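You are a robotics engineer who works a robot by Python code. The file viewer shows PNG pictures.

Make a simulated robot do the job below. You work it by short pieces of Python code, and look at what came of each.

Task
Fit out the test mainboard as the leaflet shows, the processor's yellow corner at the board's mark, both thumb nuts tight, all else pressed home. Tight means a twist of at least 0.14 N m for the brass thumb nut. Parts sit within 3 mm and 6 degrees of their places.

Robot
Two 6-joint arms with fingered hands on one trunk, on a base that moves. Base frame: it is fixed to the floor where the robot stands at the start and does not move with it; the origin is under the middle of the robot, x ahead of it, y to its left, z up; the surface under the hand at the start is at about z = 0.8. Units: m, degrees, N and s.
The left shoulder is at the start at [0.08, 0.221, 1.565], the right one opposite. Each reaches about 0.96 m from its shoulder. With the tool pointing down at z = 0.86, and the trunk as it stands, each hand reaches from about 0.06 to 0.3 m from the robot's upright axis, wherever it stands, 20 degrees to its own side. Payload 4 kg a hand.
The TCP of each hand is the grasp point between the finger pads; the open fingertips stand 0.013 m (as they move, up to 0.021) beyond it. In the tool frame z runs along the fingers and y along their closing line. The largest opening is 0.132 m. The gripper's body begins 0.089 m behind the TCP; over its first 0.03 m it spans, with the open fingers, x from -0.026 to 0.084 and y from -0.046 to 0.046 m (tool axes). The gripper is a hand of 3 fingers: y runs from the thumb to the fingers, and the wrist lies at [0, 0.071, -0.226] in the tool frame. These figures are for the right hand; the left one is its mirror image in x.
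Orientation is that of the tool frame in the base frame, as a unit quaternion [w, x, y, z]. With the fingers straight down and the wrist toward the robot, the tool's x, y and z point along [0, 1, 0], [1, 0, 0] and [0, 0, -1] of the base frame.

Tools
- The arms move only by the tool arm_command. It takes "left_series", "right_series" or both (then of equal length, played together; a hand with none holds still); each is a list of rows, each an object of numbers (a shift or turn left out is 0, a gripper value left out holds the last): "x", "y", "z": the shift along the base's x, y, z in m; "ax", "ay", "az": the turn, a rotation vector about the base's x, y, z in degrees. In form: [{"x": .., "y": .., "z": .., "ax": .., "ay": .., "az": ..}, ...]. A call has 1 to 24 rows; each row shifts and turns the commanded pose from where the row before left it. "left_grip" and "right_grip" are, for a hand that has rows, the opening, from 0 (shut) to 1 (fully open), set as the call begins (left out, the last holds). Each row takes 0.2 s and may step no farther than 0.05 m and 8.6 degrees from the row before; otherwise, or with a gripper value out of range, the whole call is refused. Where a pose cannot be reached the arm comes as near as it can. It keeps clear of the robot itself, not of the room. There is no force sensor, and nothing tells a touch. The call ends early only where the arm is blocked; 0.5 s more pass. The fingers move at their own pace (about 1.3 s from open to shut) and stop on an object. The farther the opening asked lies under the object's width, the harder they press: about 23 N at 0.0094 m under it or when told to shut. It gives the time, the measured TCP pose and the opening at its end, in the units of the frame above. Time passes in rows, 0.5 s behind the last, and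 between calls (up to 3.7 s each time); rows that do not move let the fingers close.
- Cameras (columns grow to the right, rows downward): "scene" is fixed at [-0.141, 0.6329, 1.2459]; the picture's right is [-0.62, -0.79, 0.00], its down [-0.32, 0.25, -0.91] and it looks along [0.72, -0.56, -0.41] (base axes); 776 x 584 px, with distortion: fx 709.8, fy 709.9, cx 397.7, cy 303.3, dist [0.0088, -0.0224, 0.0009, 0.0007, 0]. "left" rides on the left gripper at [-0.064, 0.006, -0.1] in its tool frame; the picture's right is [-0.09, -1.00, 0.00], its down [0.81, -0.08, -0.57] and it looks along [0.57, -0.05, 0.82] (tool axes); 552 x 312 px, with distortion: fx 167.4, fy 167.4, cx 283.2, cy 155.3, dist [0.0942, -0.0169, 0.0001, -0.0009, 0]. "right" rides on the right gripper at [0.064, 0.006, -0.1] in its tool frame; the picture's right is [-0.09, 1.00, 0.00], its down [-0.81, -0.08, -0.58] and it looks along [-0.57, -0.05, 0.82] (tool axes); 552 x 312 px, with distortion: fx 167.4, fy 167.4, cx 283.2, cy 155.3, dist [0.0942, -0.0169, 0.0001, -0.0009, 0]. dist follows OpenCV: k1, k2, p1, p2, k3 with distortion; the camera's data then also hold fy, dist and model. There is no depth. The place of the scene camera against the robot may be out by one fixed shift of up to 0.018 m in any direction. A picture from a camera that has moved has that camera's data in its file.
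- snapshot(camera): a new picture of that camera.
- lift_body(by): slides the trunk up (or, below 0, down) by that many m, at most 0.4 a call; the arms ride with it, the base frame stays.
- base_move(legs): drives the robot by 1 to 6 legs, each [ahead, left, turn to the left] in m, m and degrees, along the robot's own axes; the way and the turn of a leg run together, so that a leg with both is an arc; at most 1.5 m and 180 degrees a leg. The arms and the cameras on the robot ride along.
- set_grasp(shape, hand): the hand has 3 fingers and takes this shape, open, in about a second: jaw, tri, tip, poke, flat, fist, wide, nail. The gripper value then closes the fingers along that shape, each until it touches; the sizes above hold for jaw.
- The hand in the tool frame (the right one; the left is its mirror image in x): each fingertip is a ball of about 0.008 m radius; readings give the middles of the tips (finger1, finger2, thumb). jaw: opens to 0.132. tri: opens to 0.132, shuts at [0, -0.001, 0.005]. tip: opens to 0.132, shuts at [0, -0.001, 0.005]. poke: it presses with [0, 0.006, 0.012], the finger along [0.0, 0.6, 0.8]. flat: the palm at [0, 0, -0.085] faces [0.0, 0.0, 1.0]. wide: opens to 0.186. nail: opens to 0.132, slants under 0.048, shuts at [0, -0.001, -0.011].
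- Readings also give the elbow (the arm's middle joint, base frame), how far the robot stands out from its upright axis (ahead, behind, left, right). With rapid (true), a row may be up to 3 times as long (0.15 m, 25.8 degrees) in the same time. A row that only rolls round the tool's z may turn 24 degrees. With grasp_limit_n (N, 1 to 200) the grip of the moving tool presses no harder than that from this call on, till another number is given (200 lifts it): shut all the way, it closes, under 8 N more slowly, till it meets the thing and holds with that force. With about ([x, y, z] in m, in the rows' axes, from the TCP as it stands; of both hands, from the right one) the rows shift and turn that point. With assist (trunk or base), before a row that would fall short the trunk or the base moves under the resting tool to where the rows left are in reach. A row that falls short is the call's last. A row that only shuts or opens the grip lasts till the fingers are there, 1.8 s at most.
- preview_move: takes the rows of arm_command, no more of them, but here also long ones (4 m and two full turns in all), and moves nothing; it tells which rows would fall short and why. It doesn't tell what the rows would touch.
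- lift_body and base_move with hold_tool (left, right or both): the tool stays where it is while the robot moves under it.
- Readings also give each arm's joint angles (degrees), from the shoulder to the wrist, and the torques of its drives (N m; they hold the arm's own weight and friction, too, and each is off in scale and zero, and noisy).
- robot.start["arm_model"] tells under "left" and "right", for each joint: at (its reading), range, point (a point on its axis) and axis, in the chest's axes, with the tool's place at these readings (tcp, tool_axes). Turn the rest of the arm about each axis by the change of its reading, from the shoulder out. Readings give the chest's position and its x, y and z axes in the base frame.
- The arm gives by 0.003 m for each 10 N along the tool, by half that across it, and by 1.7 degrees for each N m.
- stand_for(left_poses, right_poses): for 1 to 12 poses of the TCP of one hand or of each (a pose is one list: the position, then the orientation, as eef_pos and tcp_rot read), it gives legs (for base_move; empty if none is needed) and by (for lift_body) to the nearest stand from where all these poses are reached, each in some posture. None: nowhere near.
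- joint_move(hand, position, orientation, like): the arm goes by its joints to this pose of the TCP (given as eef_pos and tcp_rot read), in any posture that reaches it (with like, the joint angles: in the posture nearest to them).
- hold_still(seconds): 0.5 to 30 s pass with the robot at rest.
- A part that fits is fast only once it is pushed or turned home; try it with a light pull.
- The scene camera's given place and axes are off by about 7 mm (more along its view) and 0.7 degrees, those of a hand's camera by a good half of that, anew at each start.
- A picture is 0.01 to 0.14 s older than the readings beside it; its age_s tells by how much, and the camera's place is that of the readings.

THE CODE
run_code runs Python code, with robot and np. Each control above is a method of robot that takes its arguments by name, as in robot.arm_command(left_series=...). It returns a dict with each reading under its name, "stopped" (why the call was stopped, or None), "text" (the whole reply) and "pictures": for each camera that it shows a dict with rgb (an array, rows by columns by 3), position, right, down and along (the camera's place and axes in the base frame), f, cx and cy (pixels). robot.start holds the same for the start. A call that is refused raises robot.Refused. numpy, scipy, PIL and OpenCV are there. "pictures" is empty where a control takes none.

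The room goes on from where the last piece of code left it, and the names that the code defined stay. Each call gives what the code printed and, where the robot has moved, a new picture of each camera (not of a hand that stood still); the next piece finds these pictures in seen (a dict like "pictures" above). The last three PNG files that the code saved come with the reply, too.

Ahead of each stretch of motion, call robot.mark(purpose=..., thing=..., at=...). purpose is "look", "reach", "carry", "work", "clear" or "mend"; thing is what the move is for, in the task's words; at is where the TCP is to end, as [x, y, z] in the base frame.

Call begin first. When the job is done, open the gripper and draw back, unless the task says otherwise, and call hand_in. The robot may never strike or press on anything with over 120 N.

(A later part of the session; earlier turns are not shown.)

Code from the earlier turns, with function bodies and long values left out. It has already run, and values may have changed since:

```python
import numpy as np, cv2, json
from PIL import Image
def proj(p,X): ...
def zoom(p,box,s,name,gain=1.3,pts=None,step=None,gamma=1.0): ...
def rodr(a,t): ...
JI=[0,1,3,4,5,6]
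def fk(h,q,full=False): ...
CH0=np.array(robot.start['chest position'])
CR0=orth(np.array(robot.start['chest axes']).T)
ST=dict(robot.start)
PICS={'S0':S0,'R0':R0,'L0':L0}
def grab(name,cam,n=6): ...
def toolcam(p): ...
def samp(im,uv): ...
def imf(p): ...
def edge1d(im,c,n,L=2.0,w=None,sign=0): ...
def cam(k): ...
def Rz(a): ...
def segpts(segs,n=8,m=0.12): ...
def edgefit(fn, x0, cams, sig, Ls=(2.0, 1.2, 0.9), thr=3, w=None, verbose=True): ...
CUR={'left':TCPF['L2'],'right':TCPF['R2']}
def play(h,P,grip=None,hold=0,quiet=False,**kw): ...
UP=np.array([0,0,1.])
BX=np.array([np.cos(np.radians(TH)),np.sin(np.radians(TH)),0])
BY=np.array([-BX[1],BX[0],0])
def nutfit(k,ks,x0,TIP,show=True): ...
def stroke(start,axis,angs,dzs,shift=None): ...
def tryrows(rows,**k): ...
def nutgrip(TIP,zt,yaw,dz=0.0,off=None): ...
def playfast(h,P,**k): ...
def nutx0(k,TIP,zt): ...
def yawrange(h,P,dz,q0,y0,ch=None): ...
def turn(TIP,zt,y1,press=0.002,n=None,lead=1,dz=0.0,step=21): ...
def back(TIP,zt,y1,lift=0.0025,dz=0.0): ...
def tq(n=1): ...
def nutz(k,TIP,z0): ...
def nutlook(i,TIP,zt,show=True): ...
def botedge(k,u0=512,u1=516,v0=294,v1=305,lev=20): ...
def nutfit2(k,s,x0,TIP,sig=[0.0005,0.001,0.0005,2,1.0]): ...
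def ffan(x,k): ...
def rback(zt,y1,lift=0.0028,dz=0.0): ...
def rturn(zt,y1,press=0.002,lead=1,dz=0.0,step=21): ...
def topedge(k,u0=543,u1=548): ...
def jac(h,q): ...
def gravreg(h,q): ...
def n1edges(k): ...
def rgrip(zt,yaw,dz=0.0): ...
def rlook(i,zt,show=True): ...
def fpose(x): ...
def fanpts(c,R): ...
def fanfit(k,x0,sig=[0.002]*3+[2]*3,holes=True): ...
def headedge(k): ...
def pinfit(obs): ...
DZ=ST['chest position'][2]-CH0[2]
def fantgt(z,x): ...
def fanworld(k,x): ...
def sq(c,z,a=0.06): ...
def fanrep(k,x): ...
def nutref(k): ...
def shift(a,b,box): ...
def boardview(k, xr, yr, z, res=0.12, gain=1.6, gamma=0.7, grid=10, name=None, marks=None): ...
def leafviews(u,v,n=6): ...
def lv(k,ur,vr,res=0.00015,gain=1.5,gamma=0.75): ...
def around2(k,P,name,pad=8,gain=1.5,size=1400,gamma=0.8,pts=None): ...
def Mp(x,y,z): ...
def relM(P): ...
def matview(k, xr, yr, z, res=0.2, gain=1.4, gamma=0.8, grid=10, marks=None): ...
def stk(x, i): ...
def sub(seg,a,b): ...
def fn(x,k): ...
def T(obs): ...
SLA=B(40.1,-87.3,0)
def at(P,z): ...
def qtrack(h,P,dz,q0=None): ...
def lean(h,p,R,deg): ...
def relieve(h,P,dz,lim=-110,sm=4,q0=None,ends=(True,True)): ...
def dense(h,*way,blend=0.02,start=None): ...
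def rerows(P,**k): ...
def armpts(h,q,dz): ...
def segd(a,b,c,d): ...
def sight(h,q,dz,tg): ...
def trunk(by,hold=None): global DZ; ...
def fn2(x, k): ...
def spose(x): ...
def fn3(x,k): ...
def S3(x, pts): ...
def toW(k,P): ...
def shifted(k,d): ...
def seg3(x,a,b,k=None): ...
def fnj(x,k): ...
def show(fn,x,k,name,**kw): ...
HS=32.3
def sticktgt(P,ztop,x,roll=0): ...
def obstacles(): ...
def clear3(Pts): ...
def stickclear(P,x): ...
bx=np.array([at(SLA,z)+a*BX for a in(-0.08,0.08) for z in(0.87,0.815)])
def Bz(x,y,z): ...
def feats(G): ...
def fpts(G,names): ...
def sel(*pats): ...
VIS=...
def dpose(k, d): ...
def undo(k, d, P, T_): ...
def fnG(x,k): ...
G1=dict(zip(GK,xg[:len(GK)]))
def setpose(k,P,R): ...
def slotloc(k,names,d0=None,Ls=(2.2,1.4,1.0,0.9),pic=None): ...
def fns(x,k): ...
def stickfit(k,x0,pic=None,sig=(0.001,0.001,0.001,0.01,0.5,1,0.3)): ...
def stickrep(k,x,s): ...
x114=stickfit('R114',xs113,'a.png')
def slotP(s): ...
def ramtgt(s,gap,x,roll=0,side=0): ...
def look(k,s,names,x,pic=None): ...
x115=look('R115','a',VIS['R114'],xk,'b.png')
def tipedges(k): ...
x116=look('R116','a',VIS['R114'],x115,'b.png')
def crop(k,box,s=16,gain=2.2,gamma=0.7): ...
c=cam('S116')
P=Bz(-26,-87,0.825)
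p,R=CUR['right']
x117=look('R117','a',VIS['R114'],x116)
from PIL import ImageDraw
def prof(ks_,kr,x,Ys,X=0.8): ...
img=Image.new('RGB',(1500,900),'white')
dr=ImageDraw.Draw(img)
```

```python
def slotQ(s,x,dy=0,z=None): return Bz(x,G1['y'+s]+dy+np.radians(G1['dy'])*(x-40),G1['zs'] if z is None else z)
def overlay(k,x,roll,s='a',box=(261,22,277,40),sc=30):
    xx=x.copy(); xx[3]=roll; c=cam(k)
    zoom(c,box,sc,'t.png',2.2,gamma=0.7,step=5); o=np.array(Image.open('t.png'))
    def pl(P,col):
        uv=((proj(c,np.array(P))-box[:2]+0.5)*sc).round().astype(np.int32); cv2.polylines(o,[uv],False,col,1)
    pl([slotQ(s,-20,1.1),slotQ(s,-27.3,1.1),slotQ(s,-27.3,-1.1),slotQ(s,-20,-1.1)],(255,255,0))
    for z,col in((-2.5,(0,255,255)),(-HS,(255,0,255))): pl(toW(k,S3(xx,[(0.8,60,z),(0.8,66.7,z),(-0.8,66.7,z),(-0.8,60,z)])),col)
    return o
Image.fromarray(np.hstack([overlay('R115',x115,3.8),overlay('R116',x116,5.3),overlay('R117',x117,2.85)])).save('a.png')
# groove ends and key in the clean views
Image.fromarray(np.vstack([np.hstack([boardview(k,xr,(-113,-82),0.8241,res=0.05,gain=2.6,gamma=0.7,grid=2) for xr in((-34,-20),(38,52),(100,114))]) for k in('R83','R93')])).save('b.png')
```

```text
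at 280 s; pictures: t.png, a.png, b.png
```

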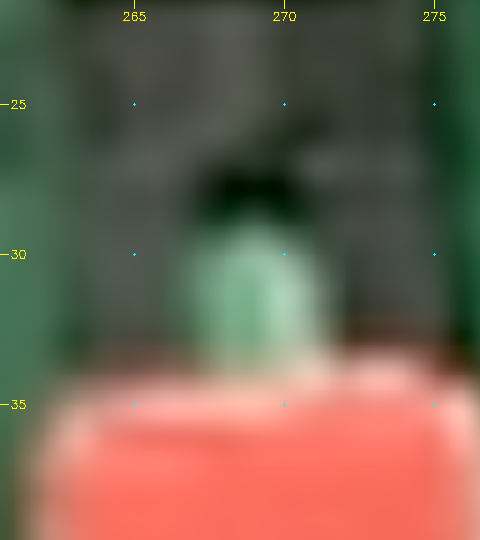

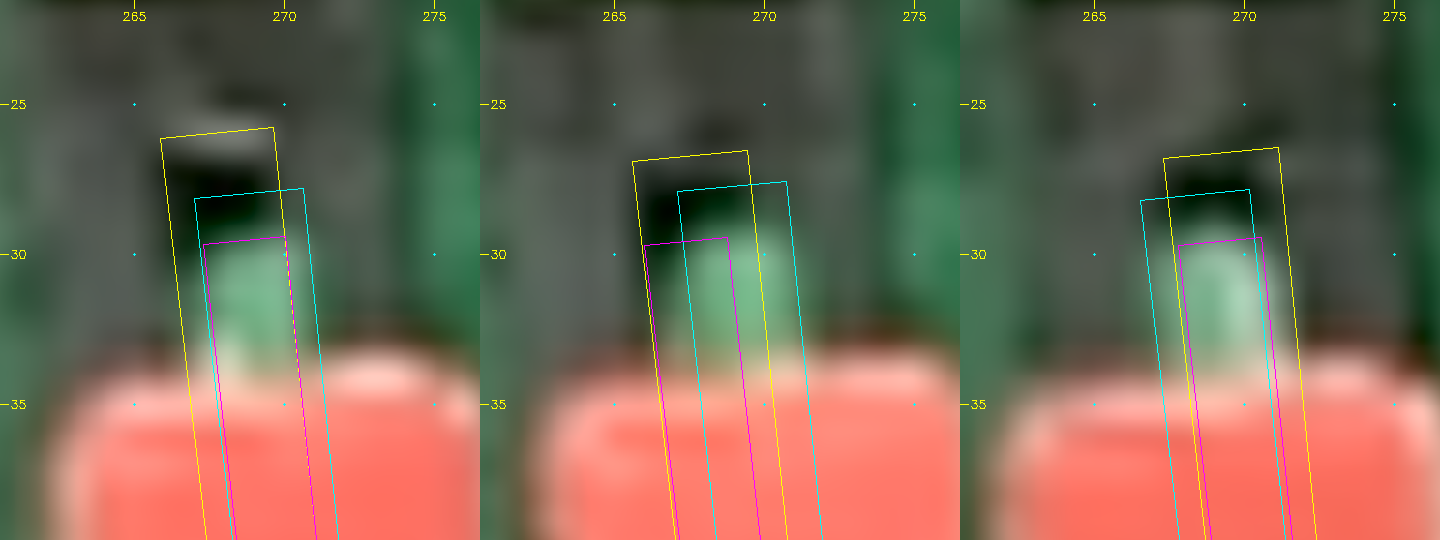

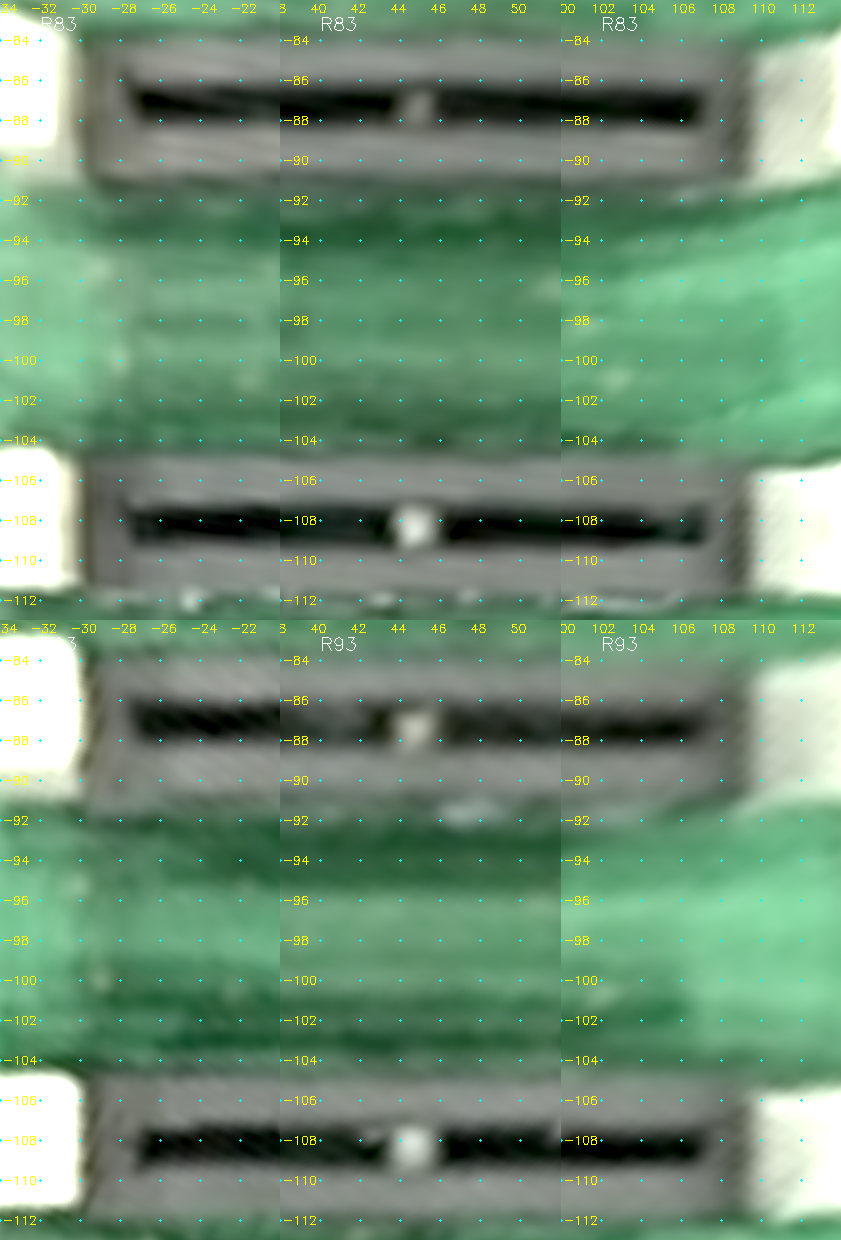

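```python
p,R=CUR['right']
play('right',[(p,R),(p-0.0006*BX,R),(p-0.0012*BX,R),(p-0.0018*BX,R)])
x118=look('R118','a',VIS['R114'],x117)
Image.fromarray(np.hstack([overlay('R117',x117,2.85),overlay('R118',x118,3.3)])).save('a.png')
```

```text
right t=280.3 p=[ 0.5775 -0.2128  0.8526] err(mm)=[2.4 3.3 6.3] yaw=105.76 tilt=[-0.7   3.37] w=0.0043 q=[-7.4, 18.3, 0.0, 60.1, -37.4, -75.4, -89.4] stop=None
   > right joints allow a turn about the tool's z of: [70.0, -60.0]
fit [0.00043, 0.00076, -0.00048, 0.00276, -0.12874, 0.06695] sd [7e-05, 6e-05, 0.00013, 0.11137, 0.12047, 0.03448] rms px 0.16 {'R118': '118/118'}
R118 tcp [[ 39.37 -87.9   32.3 ]] vs reading [ 0.43  0.76 -0.48] yaw 105.85 [-0.54  3.36]
R118 stick in tool [-1.09 -1.31 -4.34] [ 3.3  -0.02  0.26  6.44]
lower edge vs groove: along 0.56, across near -2.40 far -2.14 (top -2.32), height near -0.44 far 0.52; top z 0.8565
torques [1.0, 12.07, 0.25, 3.94, -0.59, -0.7, -0.33]
at 280 s; pictures: scene, t.png, a.png
```

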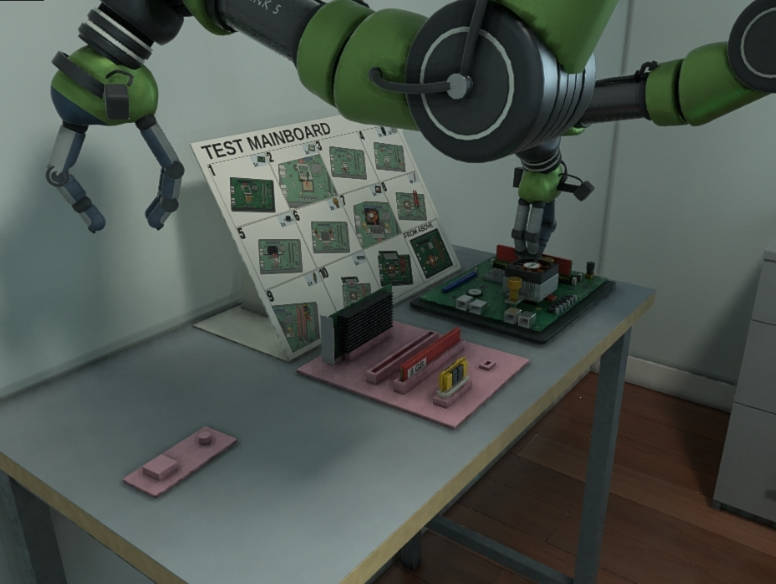

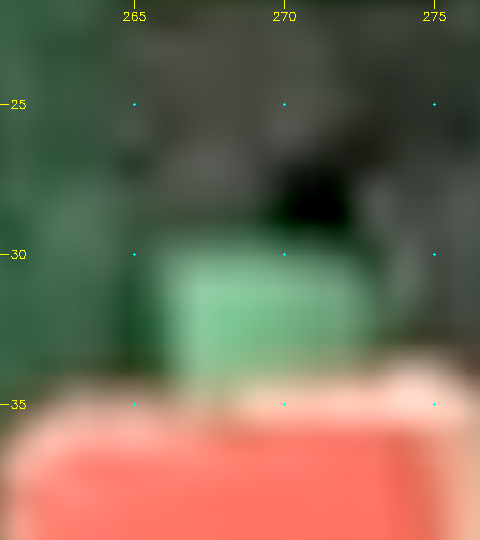

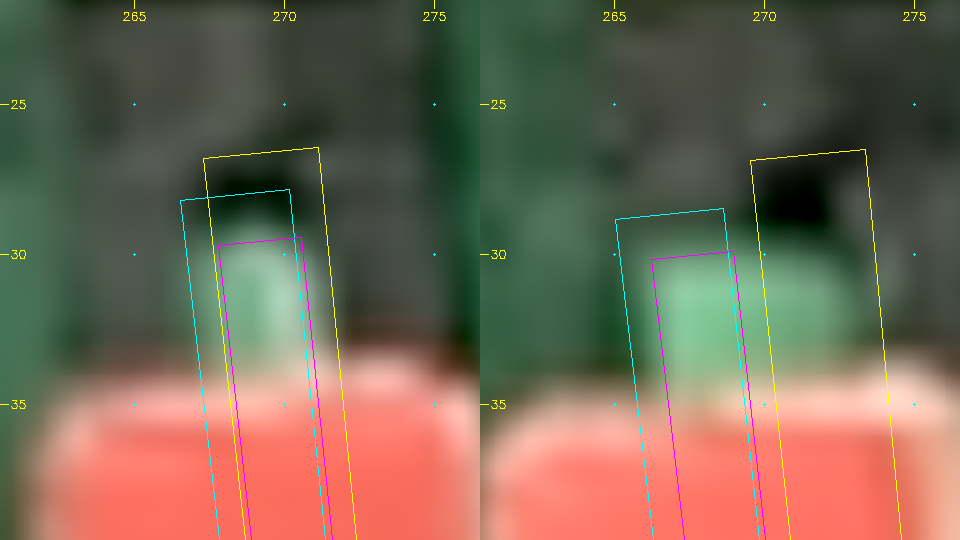

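```python
def nudge(base,dx=0,dy=0,dz=0,pitch=0,roll=0,yaw=0,depth=0.028):
    p,R=base; A=Rz(yaw)@rodr(BY,np.radians(pitch))@rodr(BX,np.radians(roll)); piv=p-depth*UP
    return (piv+A@(p-piv)+1e-3*(dx*BX+dy*BY+dz*UP),A@R)
b0=CUR['right']
play('right',[b0,nudge(b0,0.3,1.1,1.0,-0.4),nudge(b0,0.6,2.1,2.0,-0.9),nudge(b0,0.6,2.1,2.6,-1.3)])
def look(k,s,names,x,pic=None):
    grab(k,'right',n=8); slotloc(k,names); xx=stickfit(k,x,sig=(0.001,0.001,0.0003,0.01,0.4,1,0.3)); stickrep(k,xx,s); print('torques',ST['right_joint torques'])
    if pic: zoom(PICS[k],(200,0,330,230),6,pic,gain=1.7,gamma=0.75)
    return xx
def scenez(ks_,kr,x):  # height of the stick's top at both ends, from the scene picture, against the hand camera's estimate
    c=cam(ks_); im=imf(c); out=[]
    for Ys in(np.linspace(42,60,14),np.linspace(-60,-40,14)):
        P=toW(kr,S3(x,[(-2.6,Y,-0.2) for Y in Ys])); uv=proj(c,P); n=proj(c,P+0.001*UP)-uv; s=np.linalg.norm(n[0])
        t=[edge1d(im,u,n[0]/s,2.5,[0,1,0])[0] for u in uv]; t=np.array([a if a is not None else np.nan for a in t])
        out.append(np.nanmean(P[:,2]*1e3+t/s))
    print(ks_,'scene: top z near %.2f far %.2f'%tuple(out))
x119=look('R119','a',VIS['R114'],x118); grab('S119','scene',n=12)
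for a,b,x in(('S114','R114',x114),('S115','R115',x115),('S116','R116',x116),('S117','R117',x117),('S119','R119',x119)): scenez(a,b,x)
Image.fromarray(np.hstack([overlay('R117',x117,2.85),overlay('R119',x119,3.3)])).save('a.png')
```

```text
right t=281.2 p=[ 0.5761 -0.2109  0.8541] err(mm)=[1.6 3.1 5.2] yaw=105.92 tilt=[0.64 3.67] w=0.0043 q=[-7.7, 16.9, 0.0, 62.4, -37.4, -75.2, -89.0] stop=None
   > right joints allow a turn about the tool's z of: [100.0, -60.0]
fit [0.00018, 5e-05, -0.00039, -0.07497, 0.01175, 0.02348] sd [6e-05, 7e-05, 0.00015, 0.13324, 0.09583, 0.03454] rms px 0.18 {'R119': '117/118'}
R119 tcp [[ 38.15 -85.68  33.37]] vs reading [ 0.18  0.05 -0.39] yaw 105.97 [0.65 3.59]
R119 stick in tool [-1.06 -0.82 -4.56] [ 3.3  -0.29  0.34  6.48]
lower edge vs groove: along 0.05, across near 0.30 far 0.46 (top 0.38), height near -0.81 far 3.60; top z 0.8578
torques [0.61, 12.37, -0.05, 4.76, -0.14, -0.65, -0.36]
S114 scene: top z near 866.42 far 865.79
S115 scene: top z near 856.70 far 856.75
S116 scene: top z near 854.69 far 855.29
S117 scene: top z near 854.39 far 855.06
S119 scene: top z near 854.39 far 857.19
at 281 s; pictures: scene, t.png, a.png
```

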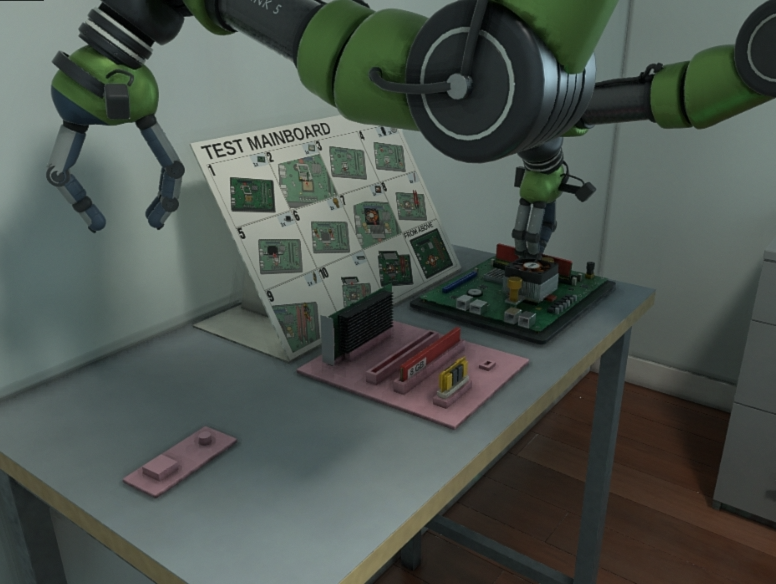

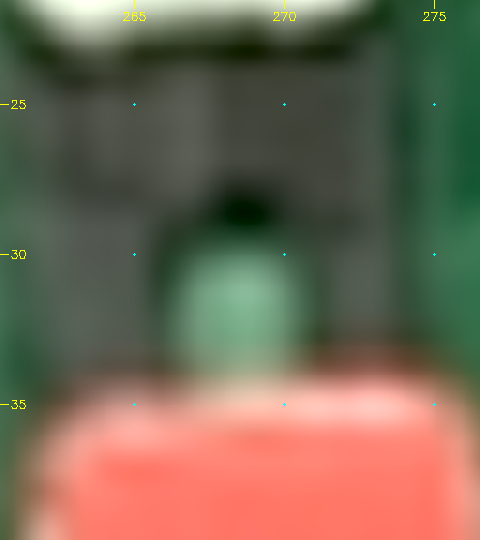

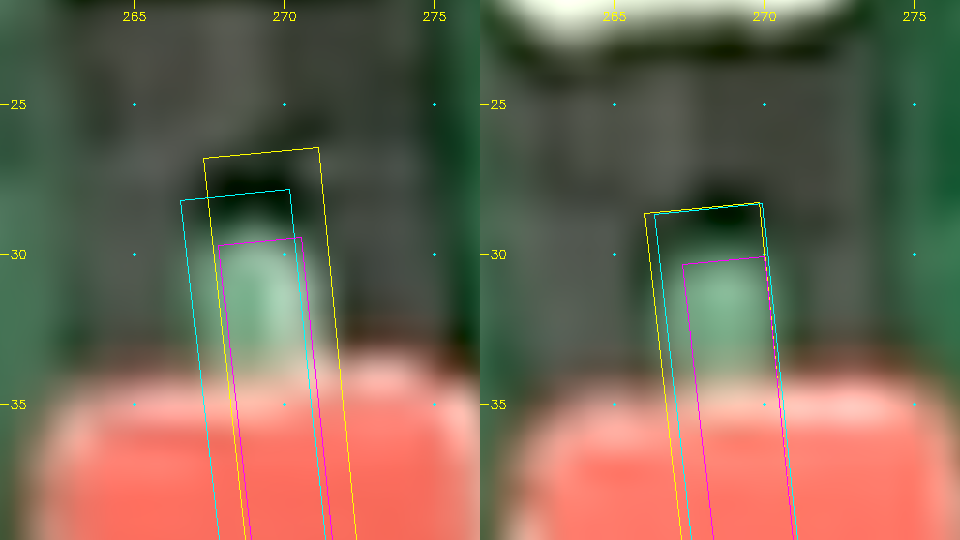

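```python
def wrench(h,tq,tq0,q=None,pt=None):
    q=np.array(ST[h+'_joint angles'] if q is None else q,float); p,t,pts,axs=fk(h,q,True); c=CH0+[0,0,DZ]
    P=c+CR0@p-0.028*UP if pt is None else pt
    J=np.array([np.r_[np.cross(CR0@axs[i],P-(c+CR0@pts[i])),CR0@axs[i]] for i in JI])
    Bm=np.array([BX,BY,UP]).T; J=np.c_[J[:,:3]@Bm,J[:,3:]@Bm]
    s=np.array([0.6,0.7,0.45,0.15,0.15,0.08]); pr=np.array([20,20,40,0.1,0.3,0.15])
    d=(np.array(tq)-tq0)[JI]
    A=np.vstack([J/s[:,None],np.diag(1/pr)]); w=np.linalg.lstsq(A,np.r_[d/s,np.zeros(6)],rcond=None)[0]
    return w,J
T0=np.array([1.47,14.71,0.13,5.08,-0.27,0.28,-0.17])
for nm,tq in(('116',[1.47,13.11,0.38,3.67,-0.02,0.42,-0.15]),('117',[2.05,12.99,-0.02,3.5,-0.36,0.11,-0.2]),('118',[1.0,12.07,0.25,3.94,-0.59,-0.7,-0.33]),('119',[0.61,12.37,-0.05,4.76,-0.14,-0.65,-0.36])):
    w,J=wrench('right',tq,T0); print(nm,'hand pushes (BX,BY,UP) N',w[:3].round(1),'Nm',w[3:].round(2))
print(J.round(2))
# scene: latch tops as the local height reference
c=cam('S109'); P=np.array([Bz(G1['lx0'],G1['ya'],0.8287),Bz(G1['lx0'],G1['yb'],0.8287),Bz(G1['lx1'],G1['ya'],0.8287),Bz(G1['lx1'],G1['yb'],0.8287)])
around2('S109',P,'a.png',pts=np.vstack([P,P-0.0122*UP,[slotQ('a',x,3.75,z) for x in(-25,-15,-5,85,95,105) for z in(0.8241,0.8165)]]),gain=1.6,gamma=0.75,size=1600)
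```

```text
116 hand pushes (BX,BY,UP) N [ 0.8 -0.1 -4.6] Nm [0.   0.04 0.02]
117 hand pushes (BX,BY,UP) N [-0.3 -1.2 -3.8] Nm [-0.    0.04 -0.03]
118 hand pushes (BX,BY,UP) N [-3.9 -0.2  0.4] Nm [-0.06 -0.14 -0.13]
119 hand pushes (BX,BY,UP) N [-4.2  1.7  2.4] Nm [-0.03 -0.2  -0.1 ]
[[-0.12 -0.48  0.    0.   -0.   -1.  ]
 [ 0.7  -0.1   0.49 -0.14 -0.99  0.  ]
 [ 0.35 -0.05  0.34 -0.14 -0.99  0.  ]
 [ 0.02  0.25 -0.05  0.97 -0.14 -0.19]
 [ 0.24  0.    0.01  0.   -0.8   0.6 ]
 [ 0.11  0.    0.    0.03 -0.6  -0.8 ]]
at 281 s; pictures: a.png
```

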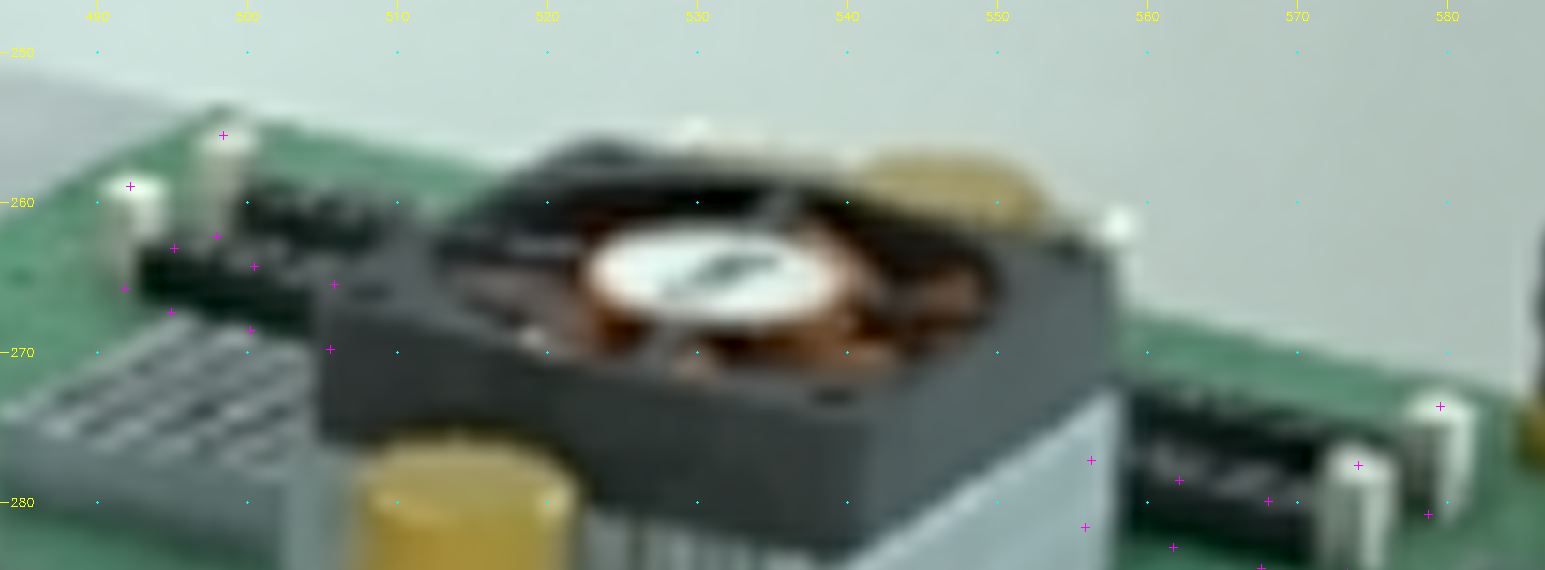

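```python
b0=CUR['right']
play('right',[b0,nudge(b0,0.3,-0.1,-0.9,0.6),nudge(b0,0.6,-0.2,-2.2,1.2),nudge(b0,0.6,-0.2,-4.5,1.3),nudge(b0,0.6,-0.2,-7.0,1.3)])
x120=look('R120','a',VIS['R114'],x119); grab('S120','scene',n=12); scenez('S120','R120',x120)
w,J=wrench('right',ST['right_joint torques'],T0); print('hand pushes (BX,BY,UP) N',w[:3].round(1),'Nm',w[3:].round(2))
Image.fromarray(np.hstack([overlay('R119',x119,3.3),overlay('R120',x120,3.3)])).save('a.png'); around2('S120',bx,'b.png',gain=1.7,gamma=0.8)
```

```text
right t=282.3 p=[ 0.5761 -0.2115  0.8516] err(mm)=[0.4 2.4 9.7] yaw=106.00 tilt=[-0.59  3.39] w=0.0045 q=[-7.6, 18.5, 0.0, 59.5, -37.5, -75.0, -89.0] stop=None
   > right joints allow a turn about the tool's z of: [60.0, -60.0]
fit [-0.00042, 0.00049, -0.00112, -0.03292, -0.03821, -0.00356] sd [6e-05, 6e-05, 0.00013, 0.11372, 0.09643, 0.03351] rms px 0.17 {'R120': '117/118'}
R120 tcp [[ 39.01 -86.25  30.67]] vs reading [-0.42  0.49 -1.12] yaw 106.00 [-0.47  3.31]
R120 stick in tool [-0.87 -0.83 -4.87] [ 3.3  -0.48  0.45  6.52]
lower edge vs groove: along 0.27, across near -0.27 far -0.13 (top -0.21), height near -2.10 far 0.06; top z 0.8554
torques [1.46, 10.56, 0.3, 2.67, 0.36, 0.38, -0.11]
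S120 scene: top z near 853.30 far 854.63
hand pushes (BX,BY,UP) N [ 0.2  0.5 -8.1] Nm [ 0.01 -0.08 -0.01]
at 282 s; pictures: scene, t.png, a.png, b.png
```

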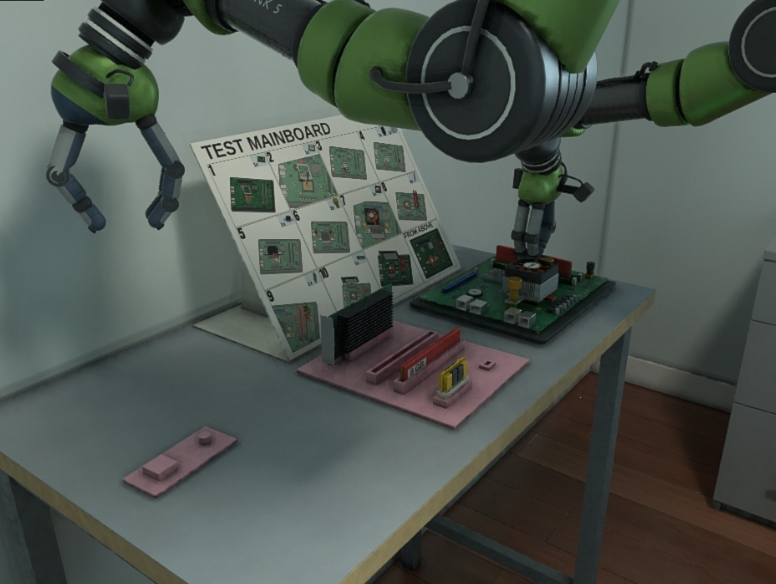

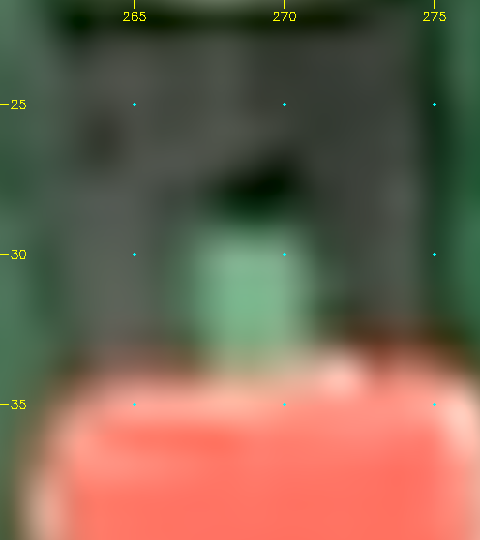

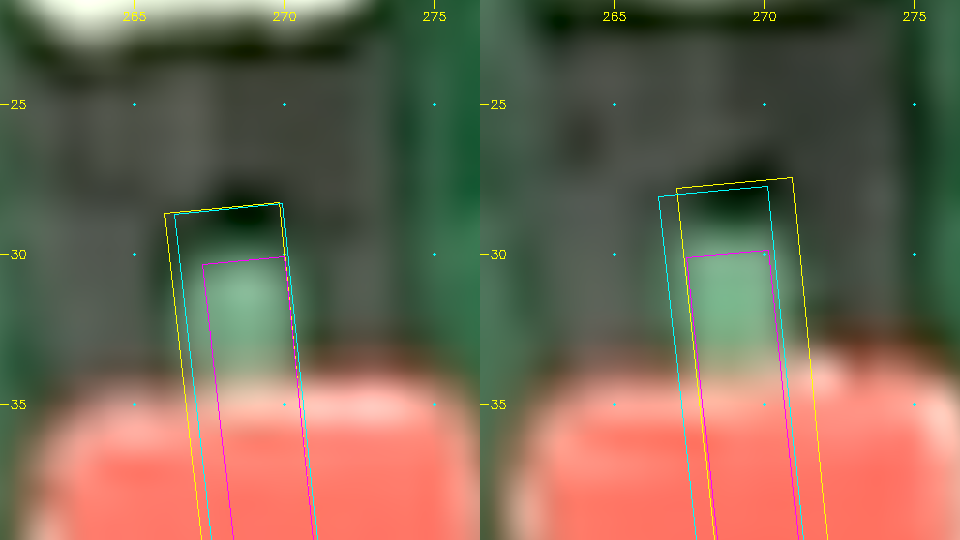

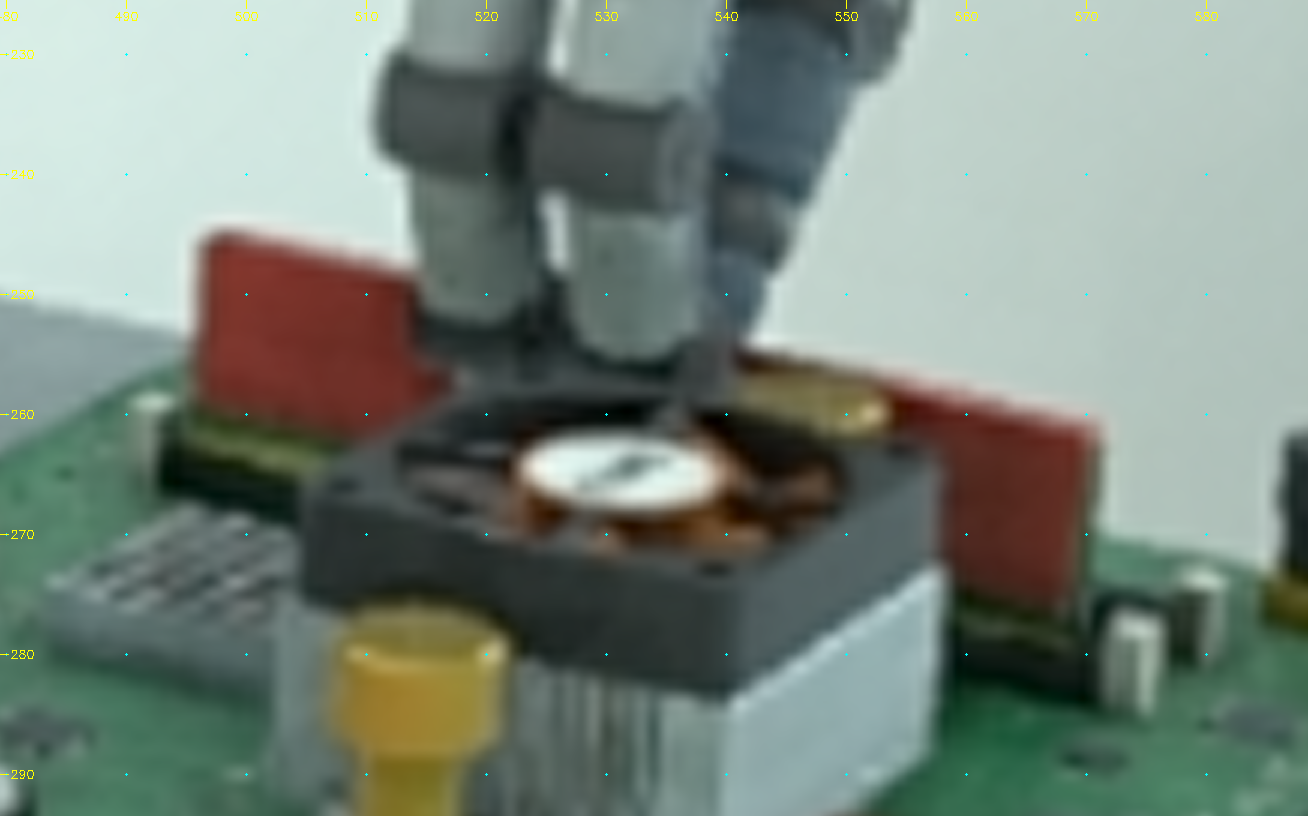

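```python
robot.mark(purpose='work',thing='RAM stick',at=at(SLA,0.845).round(4).tolist())
b0=CUR['right']
play('right',[b0,nudge(b0,0,0,-1,0.2),nudge(b0,0,0,-4,0.4),nudge(b0,0,0,-7,0.5),nudge(b0,0,0,-9,0.5)],grip=0.0,grasp_limit_n=25)
x121=look('R121','a',VIS['R114'],x120); grab('S121','scene',n=12); scenez('S121','R121',x121)
w,J=wrench('right',ST['right_joint torques'],T0); print('hand pushes (BX,BY,UP) N',w[:3].round(1),'Nm',w[3:].round(2))
zoom(R121,(200,0,330,230),6,'a.png',gain=1.7,gamma=0.75); around2('S121',bx,'b.png',gain=1.7,gamma=0.8)
```

```text
right t=283.4 p=[ 0.5759 -0.2109  0.847 ] err(mm)=[-0.   2.9 14.1] yaw=105.86 tilt=[-1.14  3.19] w=0.0068 q=[-7.6, 19.6, 0.0, 56.7, -37.8, -74.2, -88.5] stop=None
   > right joints allow a turn about the tool's z of: [50.0, -60.0]
fit [-0.00012, 0.00031, -0.0009, -0.02319, 0.03482, -0.03708] sd [5e-05, 5e-05, 0.00012, 0.11079, 0.09375, 0.03282] rms px 0.17 {'R121': '117/118'}
R121 tcp [[ 38.81 -86.57  26.73]] vs reading [-0.12  0.31 -0.9 ] yaw 105.92 [-1.1   3.18]
R121 stick in tool [-0.23  0.27 -4.89] [ 3.3  -0.59  0.43  6.63]
lower edge vs groove: along -0.81, across near 0.56 far 0.62 (top 0.56), height near -5.36 far -4.44; top z 0.8515
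torques [1.22, 9.39, -0.01, 0.67, 0.96, 2.36, 0.36]
S121 scene: top z near 849.57 far 853.92
hand pushes (BX,BY,UP) N [  8.   -0.8 -22.2] Nm [0.03 0.17 0.21]
at 283 s; pictures: scene, right, a.png, b.png
```

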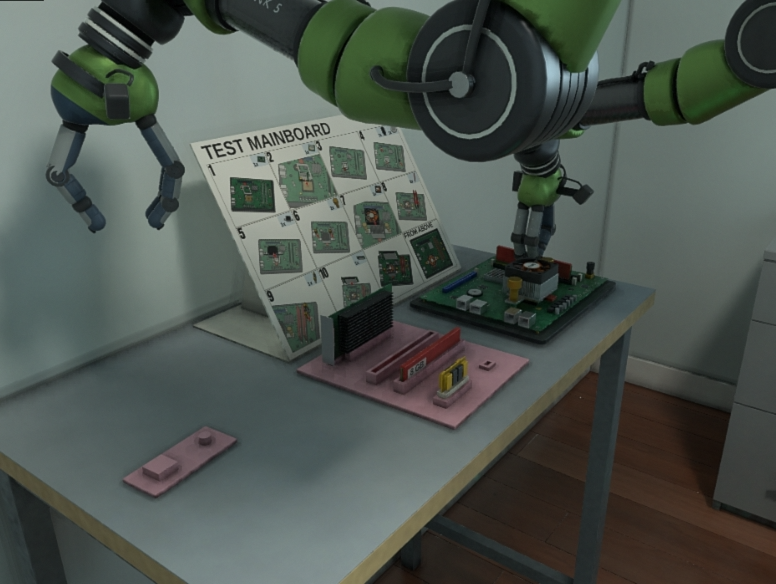

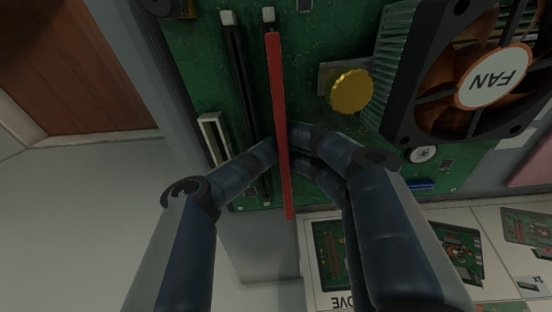

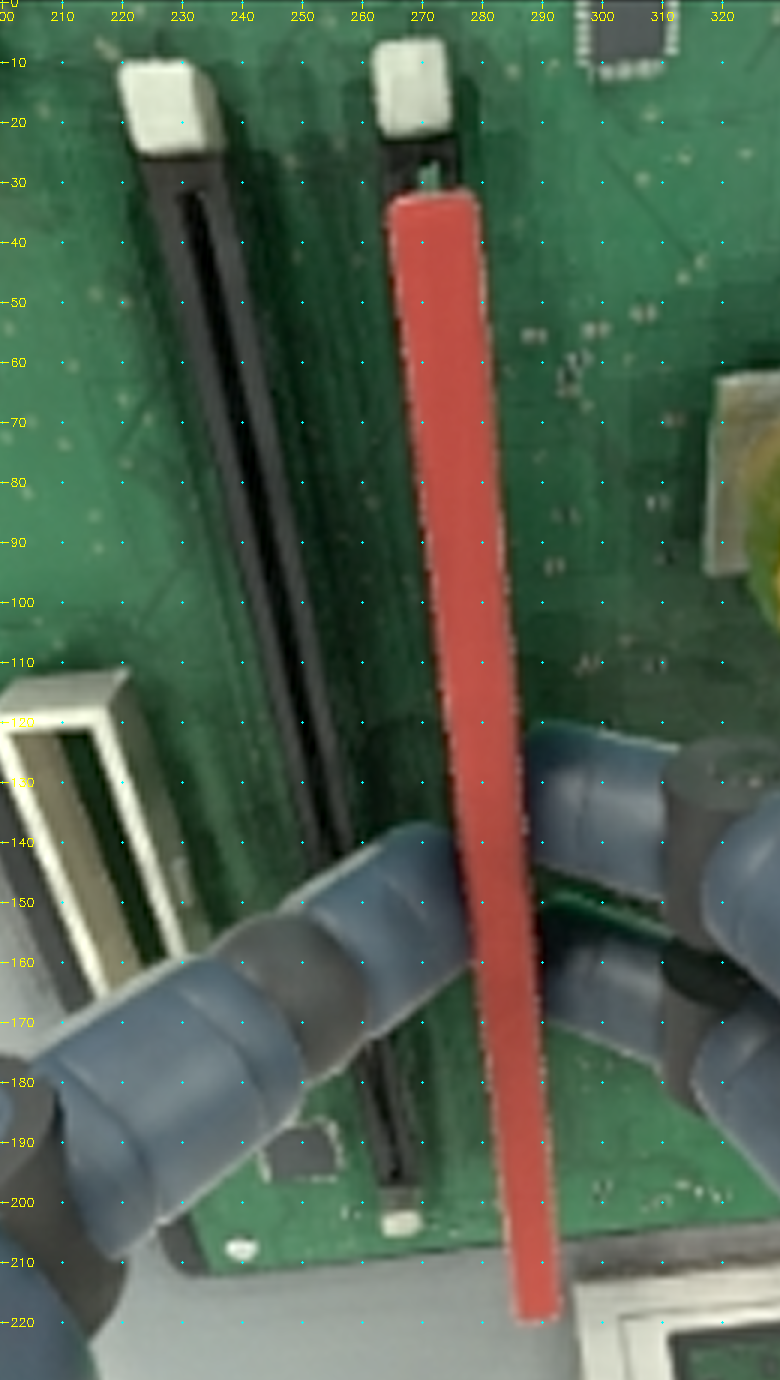

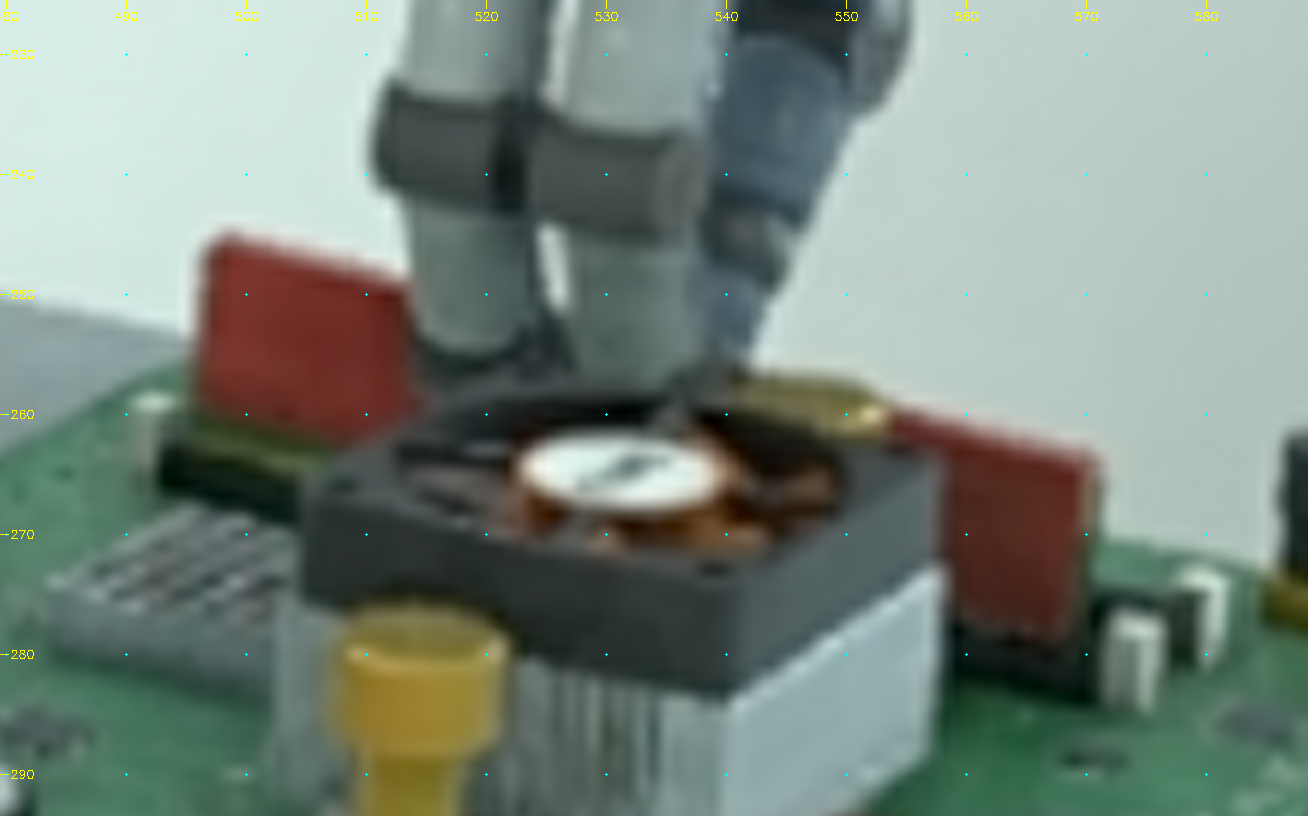

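```python
def stickboth(k,ks_,x0,zoff=1.6):
    # hand camera and scene camera together; zoff: scene's constant offset in mm
    tc=toolcam(PICS[k]); c=cam(ks_)
    def fn(x,kk):
        if kk==k: return fns(x,k)
        P,T_=segpts([seg3(x,(-2.6,42,-0.2),(-2.6,60,-0.2),k),seg3(x,(-2.6,-60,-0.2),(-2.6,-40,-0.2),k)],n=12,m=0.02); return P-x[7]*UP,T_
    x=edgefit(fn,list(x0[:6])+[6.5,zoff*1e-3],{k:tc,ks_:c},(0.001,0.001,0.002,0.01,3,1,0.2,0.002),Ls=(2.5,1.6,1.0),w=np.array([0.5,-1,0.]),verbose=False)
    print(k,'stick in tool',(x[:3]*1e3).round(2),x[3:7].round(2),'scene off %.2f'%(x[7]*1e3)); return x[:6]
for a,b,x in(('S115','R115',x115),('S116','R116',x116),('S117','R117',x117),('S119','R119',x119),('S120','R120',x120),('S121','R121',x121+[0,0,0,0,-2,0])):
    xx=stickboth(b,a,x); stickrep(b,xx,'a')
x121=xx
Image.fromarray(np.hstack([overlay('R120',x120,3.3),overlay('R121',x121,3.3)])).save('a.png')
Image.fromarray(np.hstack([crop(k,(488,238,512,272),gain=1.8,gamma=0.75) for k in('S115','S117','S120','S121')])).save('b.png')
```

```text
R115 stick in tool [-1.16 -0.55 -3.5 ] [3.3  0.17 0.47 5.69] scene off 0.64
lower edge vs groove: along 1.05, across near 0.70 far 0.56 (top 0.60), height near 1.38 far 1.11; top z 0.8577
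R116 stick in tool [-1.12 -0.34 -4.37] [3.3  0.16 0.4  5.75] scene off 1.19
lower edge vs groove: along 0.65, across near 0.96 far 0.96 (top 0.94), height near 0.05 far 0.27; top z 0.8566
R117 stick in tool [-1.16 -0.71 -4.23] [3.3  0.11 0.39 5.76] scene off 1.20
lower edge vs groove: along 0.68, across near -0.38 far -0.40 (top -0.42), height near -0.23 far 0.09; top z 0.8564
R119 stick in tool [-1.37 -0.85 -4.58] [3.3  0.15 0.45 5.68] scene off 1.72
lower edge vs groove: along 0.12, across near 0.38 far 0.32 (top 0.35), height near -0.28 far 3.10; top z 0.8578
R120 stick in tool [-1.17 -0.86 -4.98] [ 3.3  -0.08  0.55  5.73] scene off 1.14
lower edge vs groove: along 0.34, across near -0.19 far -0.27 (top -0.24), height near -1.53 far -0.30; top z 0.8555
R121 stick in tool [-0.39  0.44 -6.66] [ 3.3  -2.54  0.5   5.66] scene off 1.16
lower edge vs groove: along 0.44, across near 0.79 far 0.54 (top 0.62), height near -5.82 far -0.38; top z 0.8533
at 283 s; pictures: a.png, t.png, b.png
```

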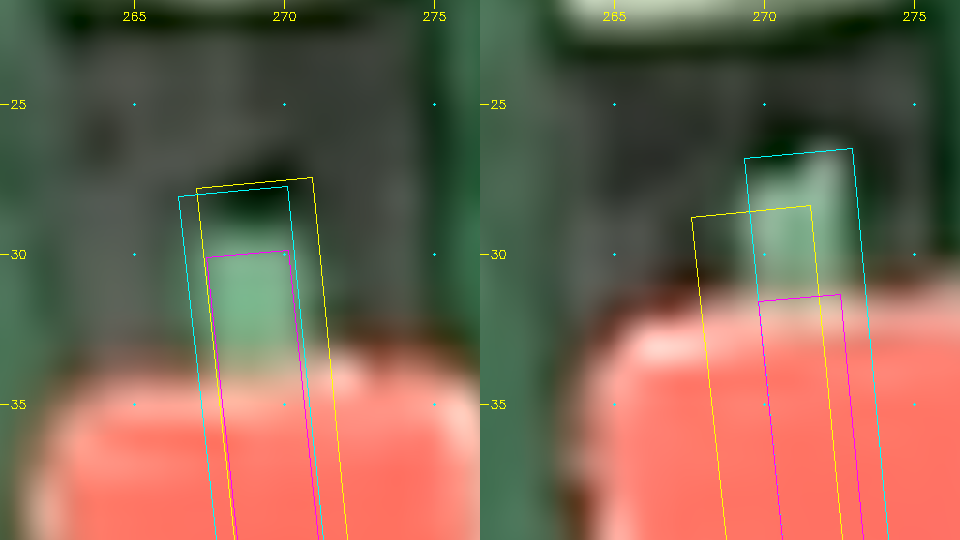

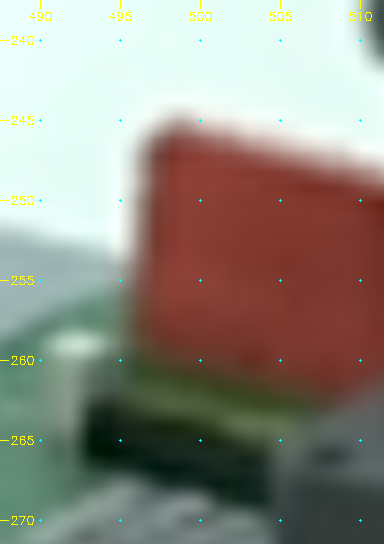

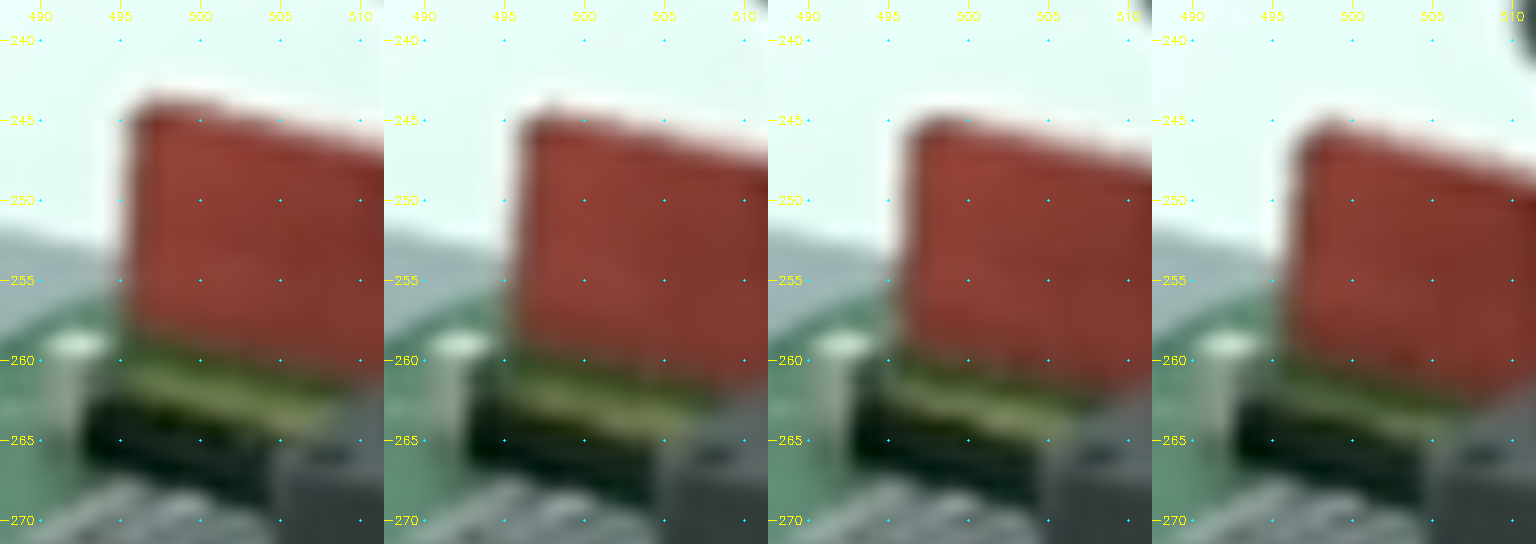

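```python
b0=CUR['right']
play('right',[b0,nudge(b0,-1.5,0,4),nudge(b0,-3.5,0,7.5),nudge(b0,-5.5,0,8.5)])
def look2(n,s,x,names=None,T=None):
    k='R%d'%n; ks_='S%d'%n; grab(k,'right',n=8); grab(ks_,'scene',n=12); slotloc(k,names or VIS['R114']); xx=stickboth(k,ks_,x); stickrep(k,xx,s); scenez(ks_,k,xx)
    w,J=wrench('right',ST['right_joint torques'],T0 if T is None else T); print('hand pushes (BX,BY,UP) N',w[:3].round(1),'Nm',w[3:].round(2),ST['right_joint torques']); return xx
x122=look2(122,'a',x121)
```

```text
right t=284.3 p=[ 0.5754 -0.2105  0.8474] err(mm)=[4.8 4.8 6. ] yaw=105.99 tilt=[-0.93  3.34] w=0.0063 q=[-7.6, 18.3, 0.0, 59.4, -37.5, -75.0, -89.1] stop=None
   > right joints allow a turn about the tool's z of: [70.0, -60.0]
fit [0.00069, -0.00014, 0.00014, 0.01119, -0.03419, 0.03089] sd [5e-05, 5e-05, 0.00012, 0.10881, 0.09415, 0.03307] rms px 0.17 {'R122': '117/118'}
R122 tcp [[ 38.13 -86.38  27.8 ]] vs reading [ 0.69 -0.14  0.14] yaw 105.98 [-0.86  3.36]
R122 stick in tool [-1.05  0.36 -5.49] [ 3.3  -2.25  0.51  5.6 ] scene off 1.03
lower edge vs groove: along 0.38, across near 0.97 far 0.82 (top 0.79), height near -5.90 far -0.49; top z 0.8532
S122 scene: top z near 849.66 far 853.95
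hand pushes (BX,BY,UP) N [-7.2  0.2 -0.3] Nm [-0.05 -0.25 -0.17] [1.45, 9.11, 0.4, 2.79, -0.46, -1.44, -0.58]
at 284 s; pictures: scene
```

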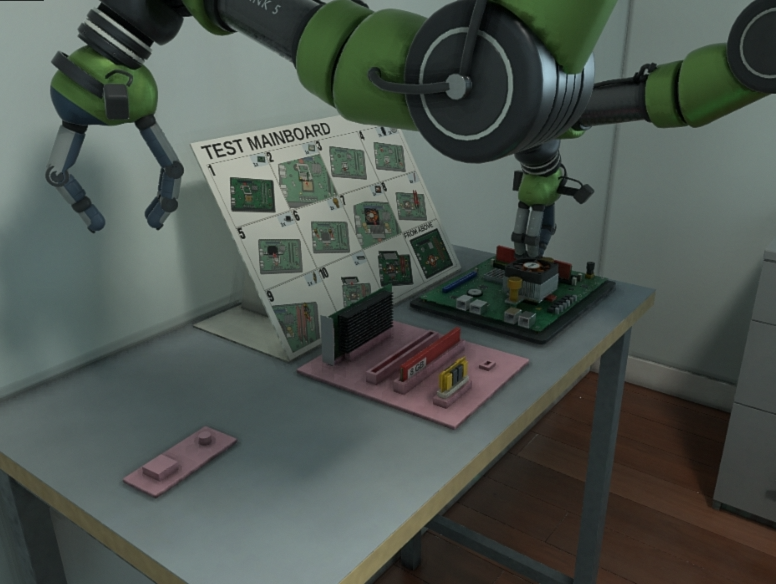

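```python
b0=CUR['right']
play('right',[b0,nudge(b0,-0.5,0,-1.5,0.8),nudge(b0,-1.0,0,-4,1.6),nudge(b0,-1.5,0,-7,2.4),nudge(b0,-2,0,-10,2.8),nudge(b0,-2.5,0,-13,2.8)])
x123=look2(123,'a',x122+[0,0,0,0,1,0])
zoom(R123,(200,0,330,230),6,'a.png',gain=1.7,gamma=0.75); around2('S123',bx,'b.png',gain=1.7,gamma=0.8)
```

```text
right t=285.7 p=[ 0.5753 -0.2113  0.8463] err(mm)=[ 5.8  4.3 18. ] yaw=105.92 tilt=[-3.22  2.32] w=0.0073 q=[-7.8, 21.2, 0.0, 54.2, -38.0, -75.3, -89.1] stop=None
   > right joints allow a turn about the tool's z of: [40.0, -70.0]
fit [-3e-05, 0.00017, 2e-05, -0.02425, -0.00539, 0.03293] sd [5e-05, 5e-05, 0.00012, 0.11063, 0.08977, 0.03376] rms px 0.19 {'R123': '117/118'}
R123 tcp [[ 38.24 -86.24  25.45]] vs reading [-0.03  0.17  0.02] yaw 105.92 [-3.19  2.34]
R123 stick in tool [-0.61  1.18 -6.24] [ 3.3  -4.5   0.38  6.11] scene off -0.42
lower edge vs groove: along 0.18, across near 1.54 far 1.77 (top 1.75), height near -7.20 far -2.38; top z 0.8516
S123 scene: top z near 849.84 far 853.67
hand pushes (BX,BY,UP) N [ -5.3   0.5 -20. ] Nm [ 0.02 -0.2  -0.08] [2.37, 0.63, 0.36, -2.65, 0.98, -0.68, -0.47]
at 286 s; pictures: scene, a.png, b.png
```

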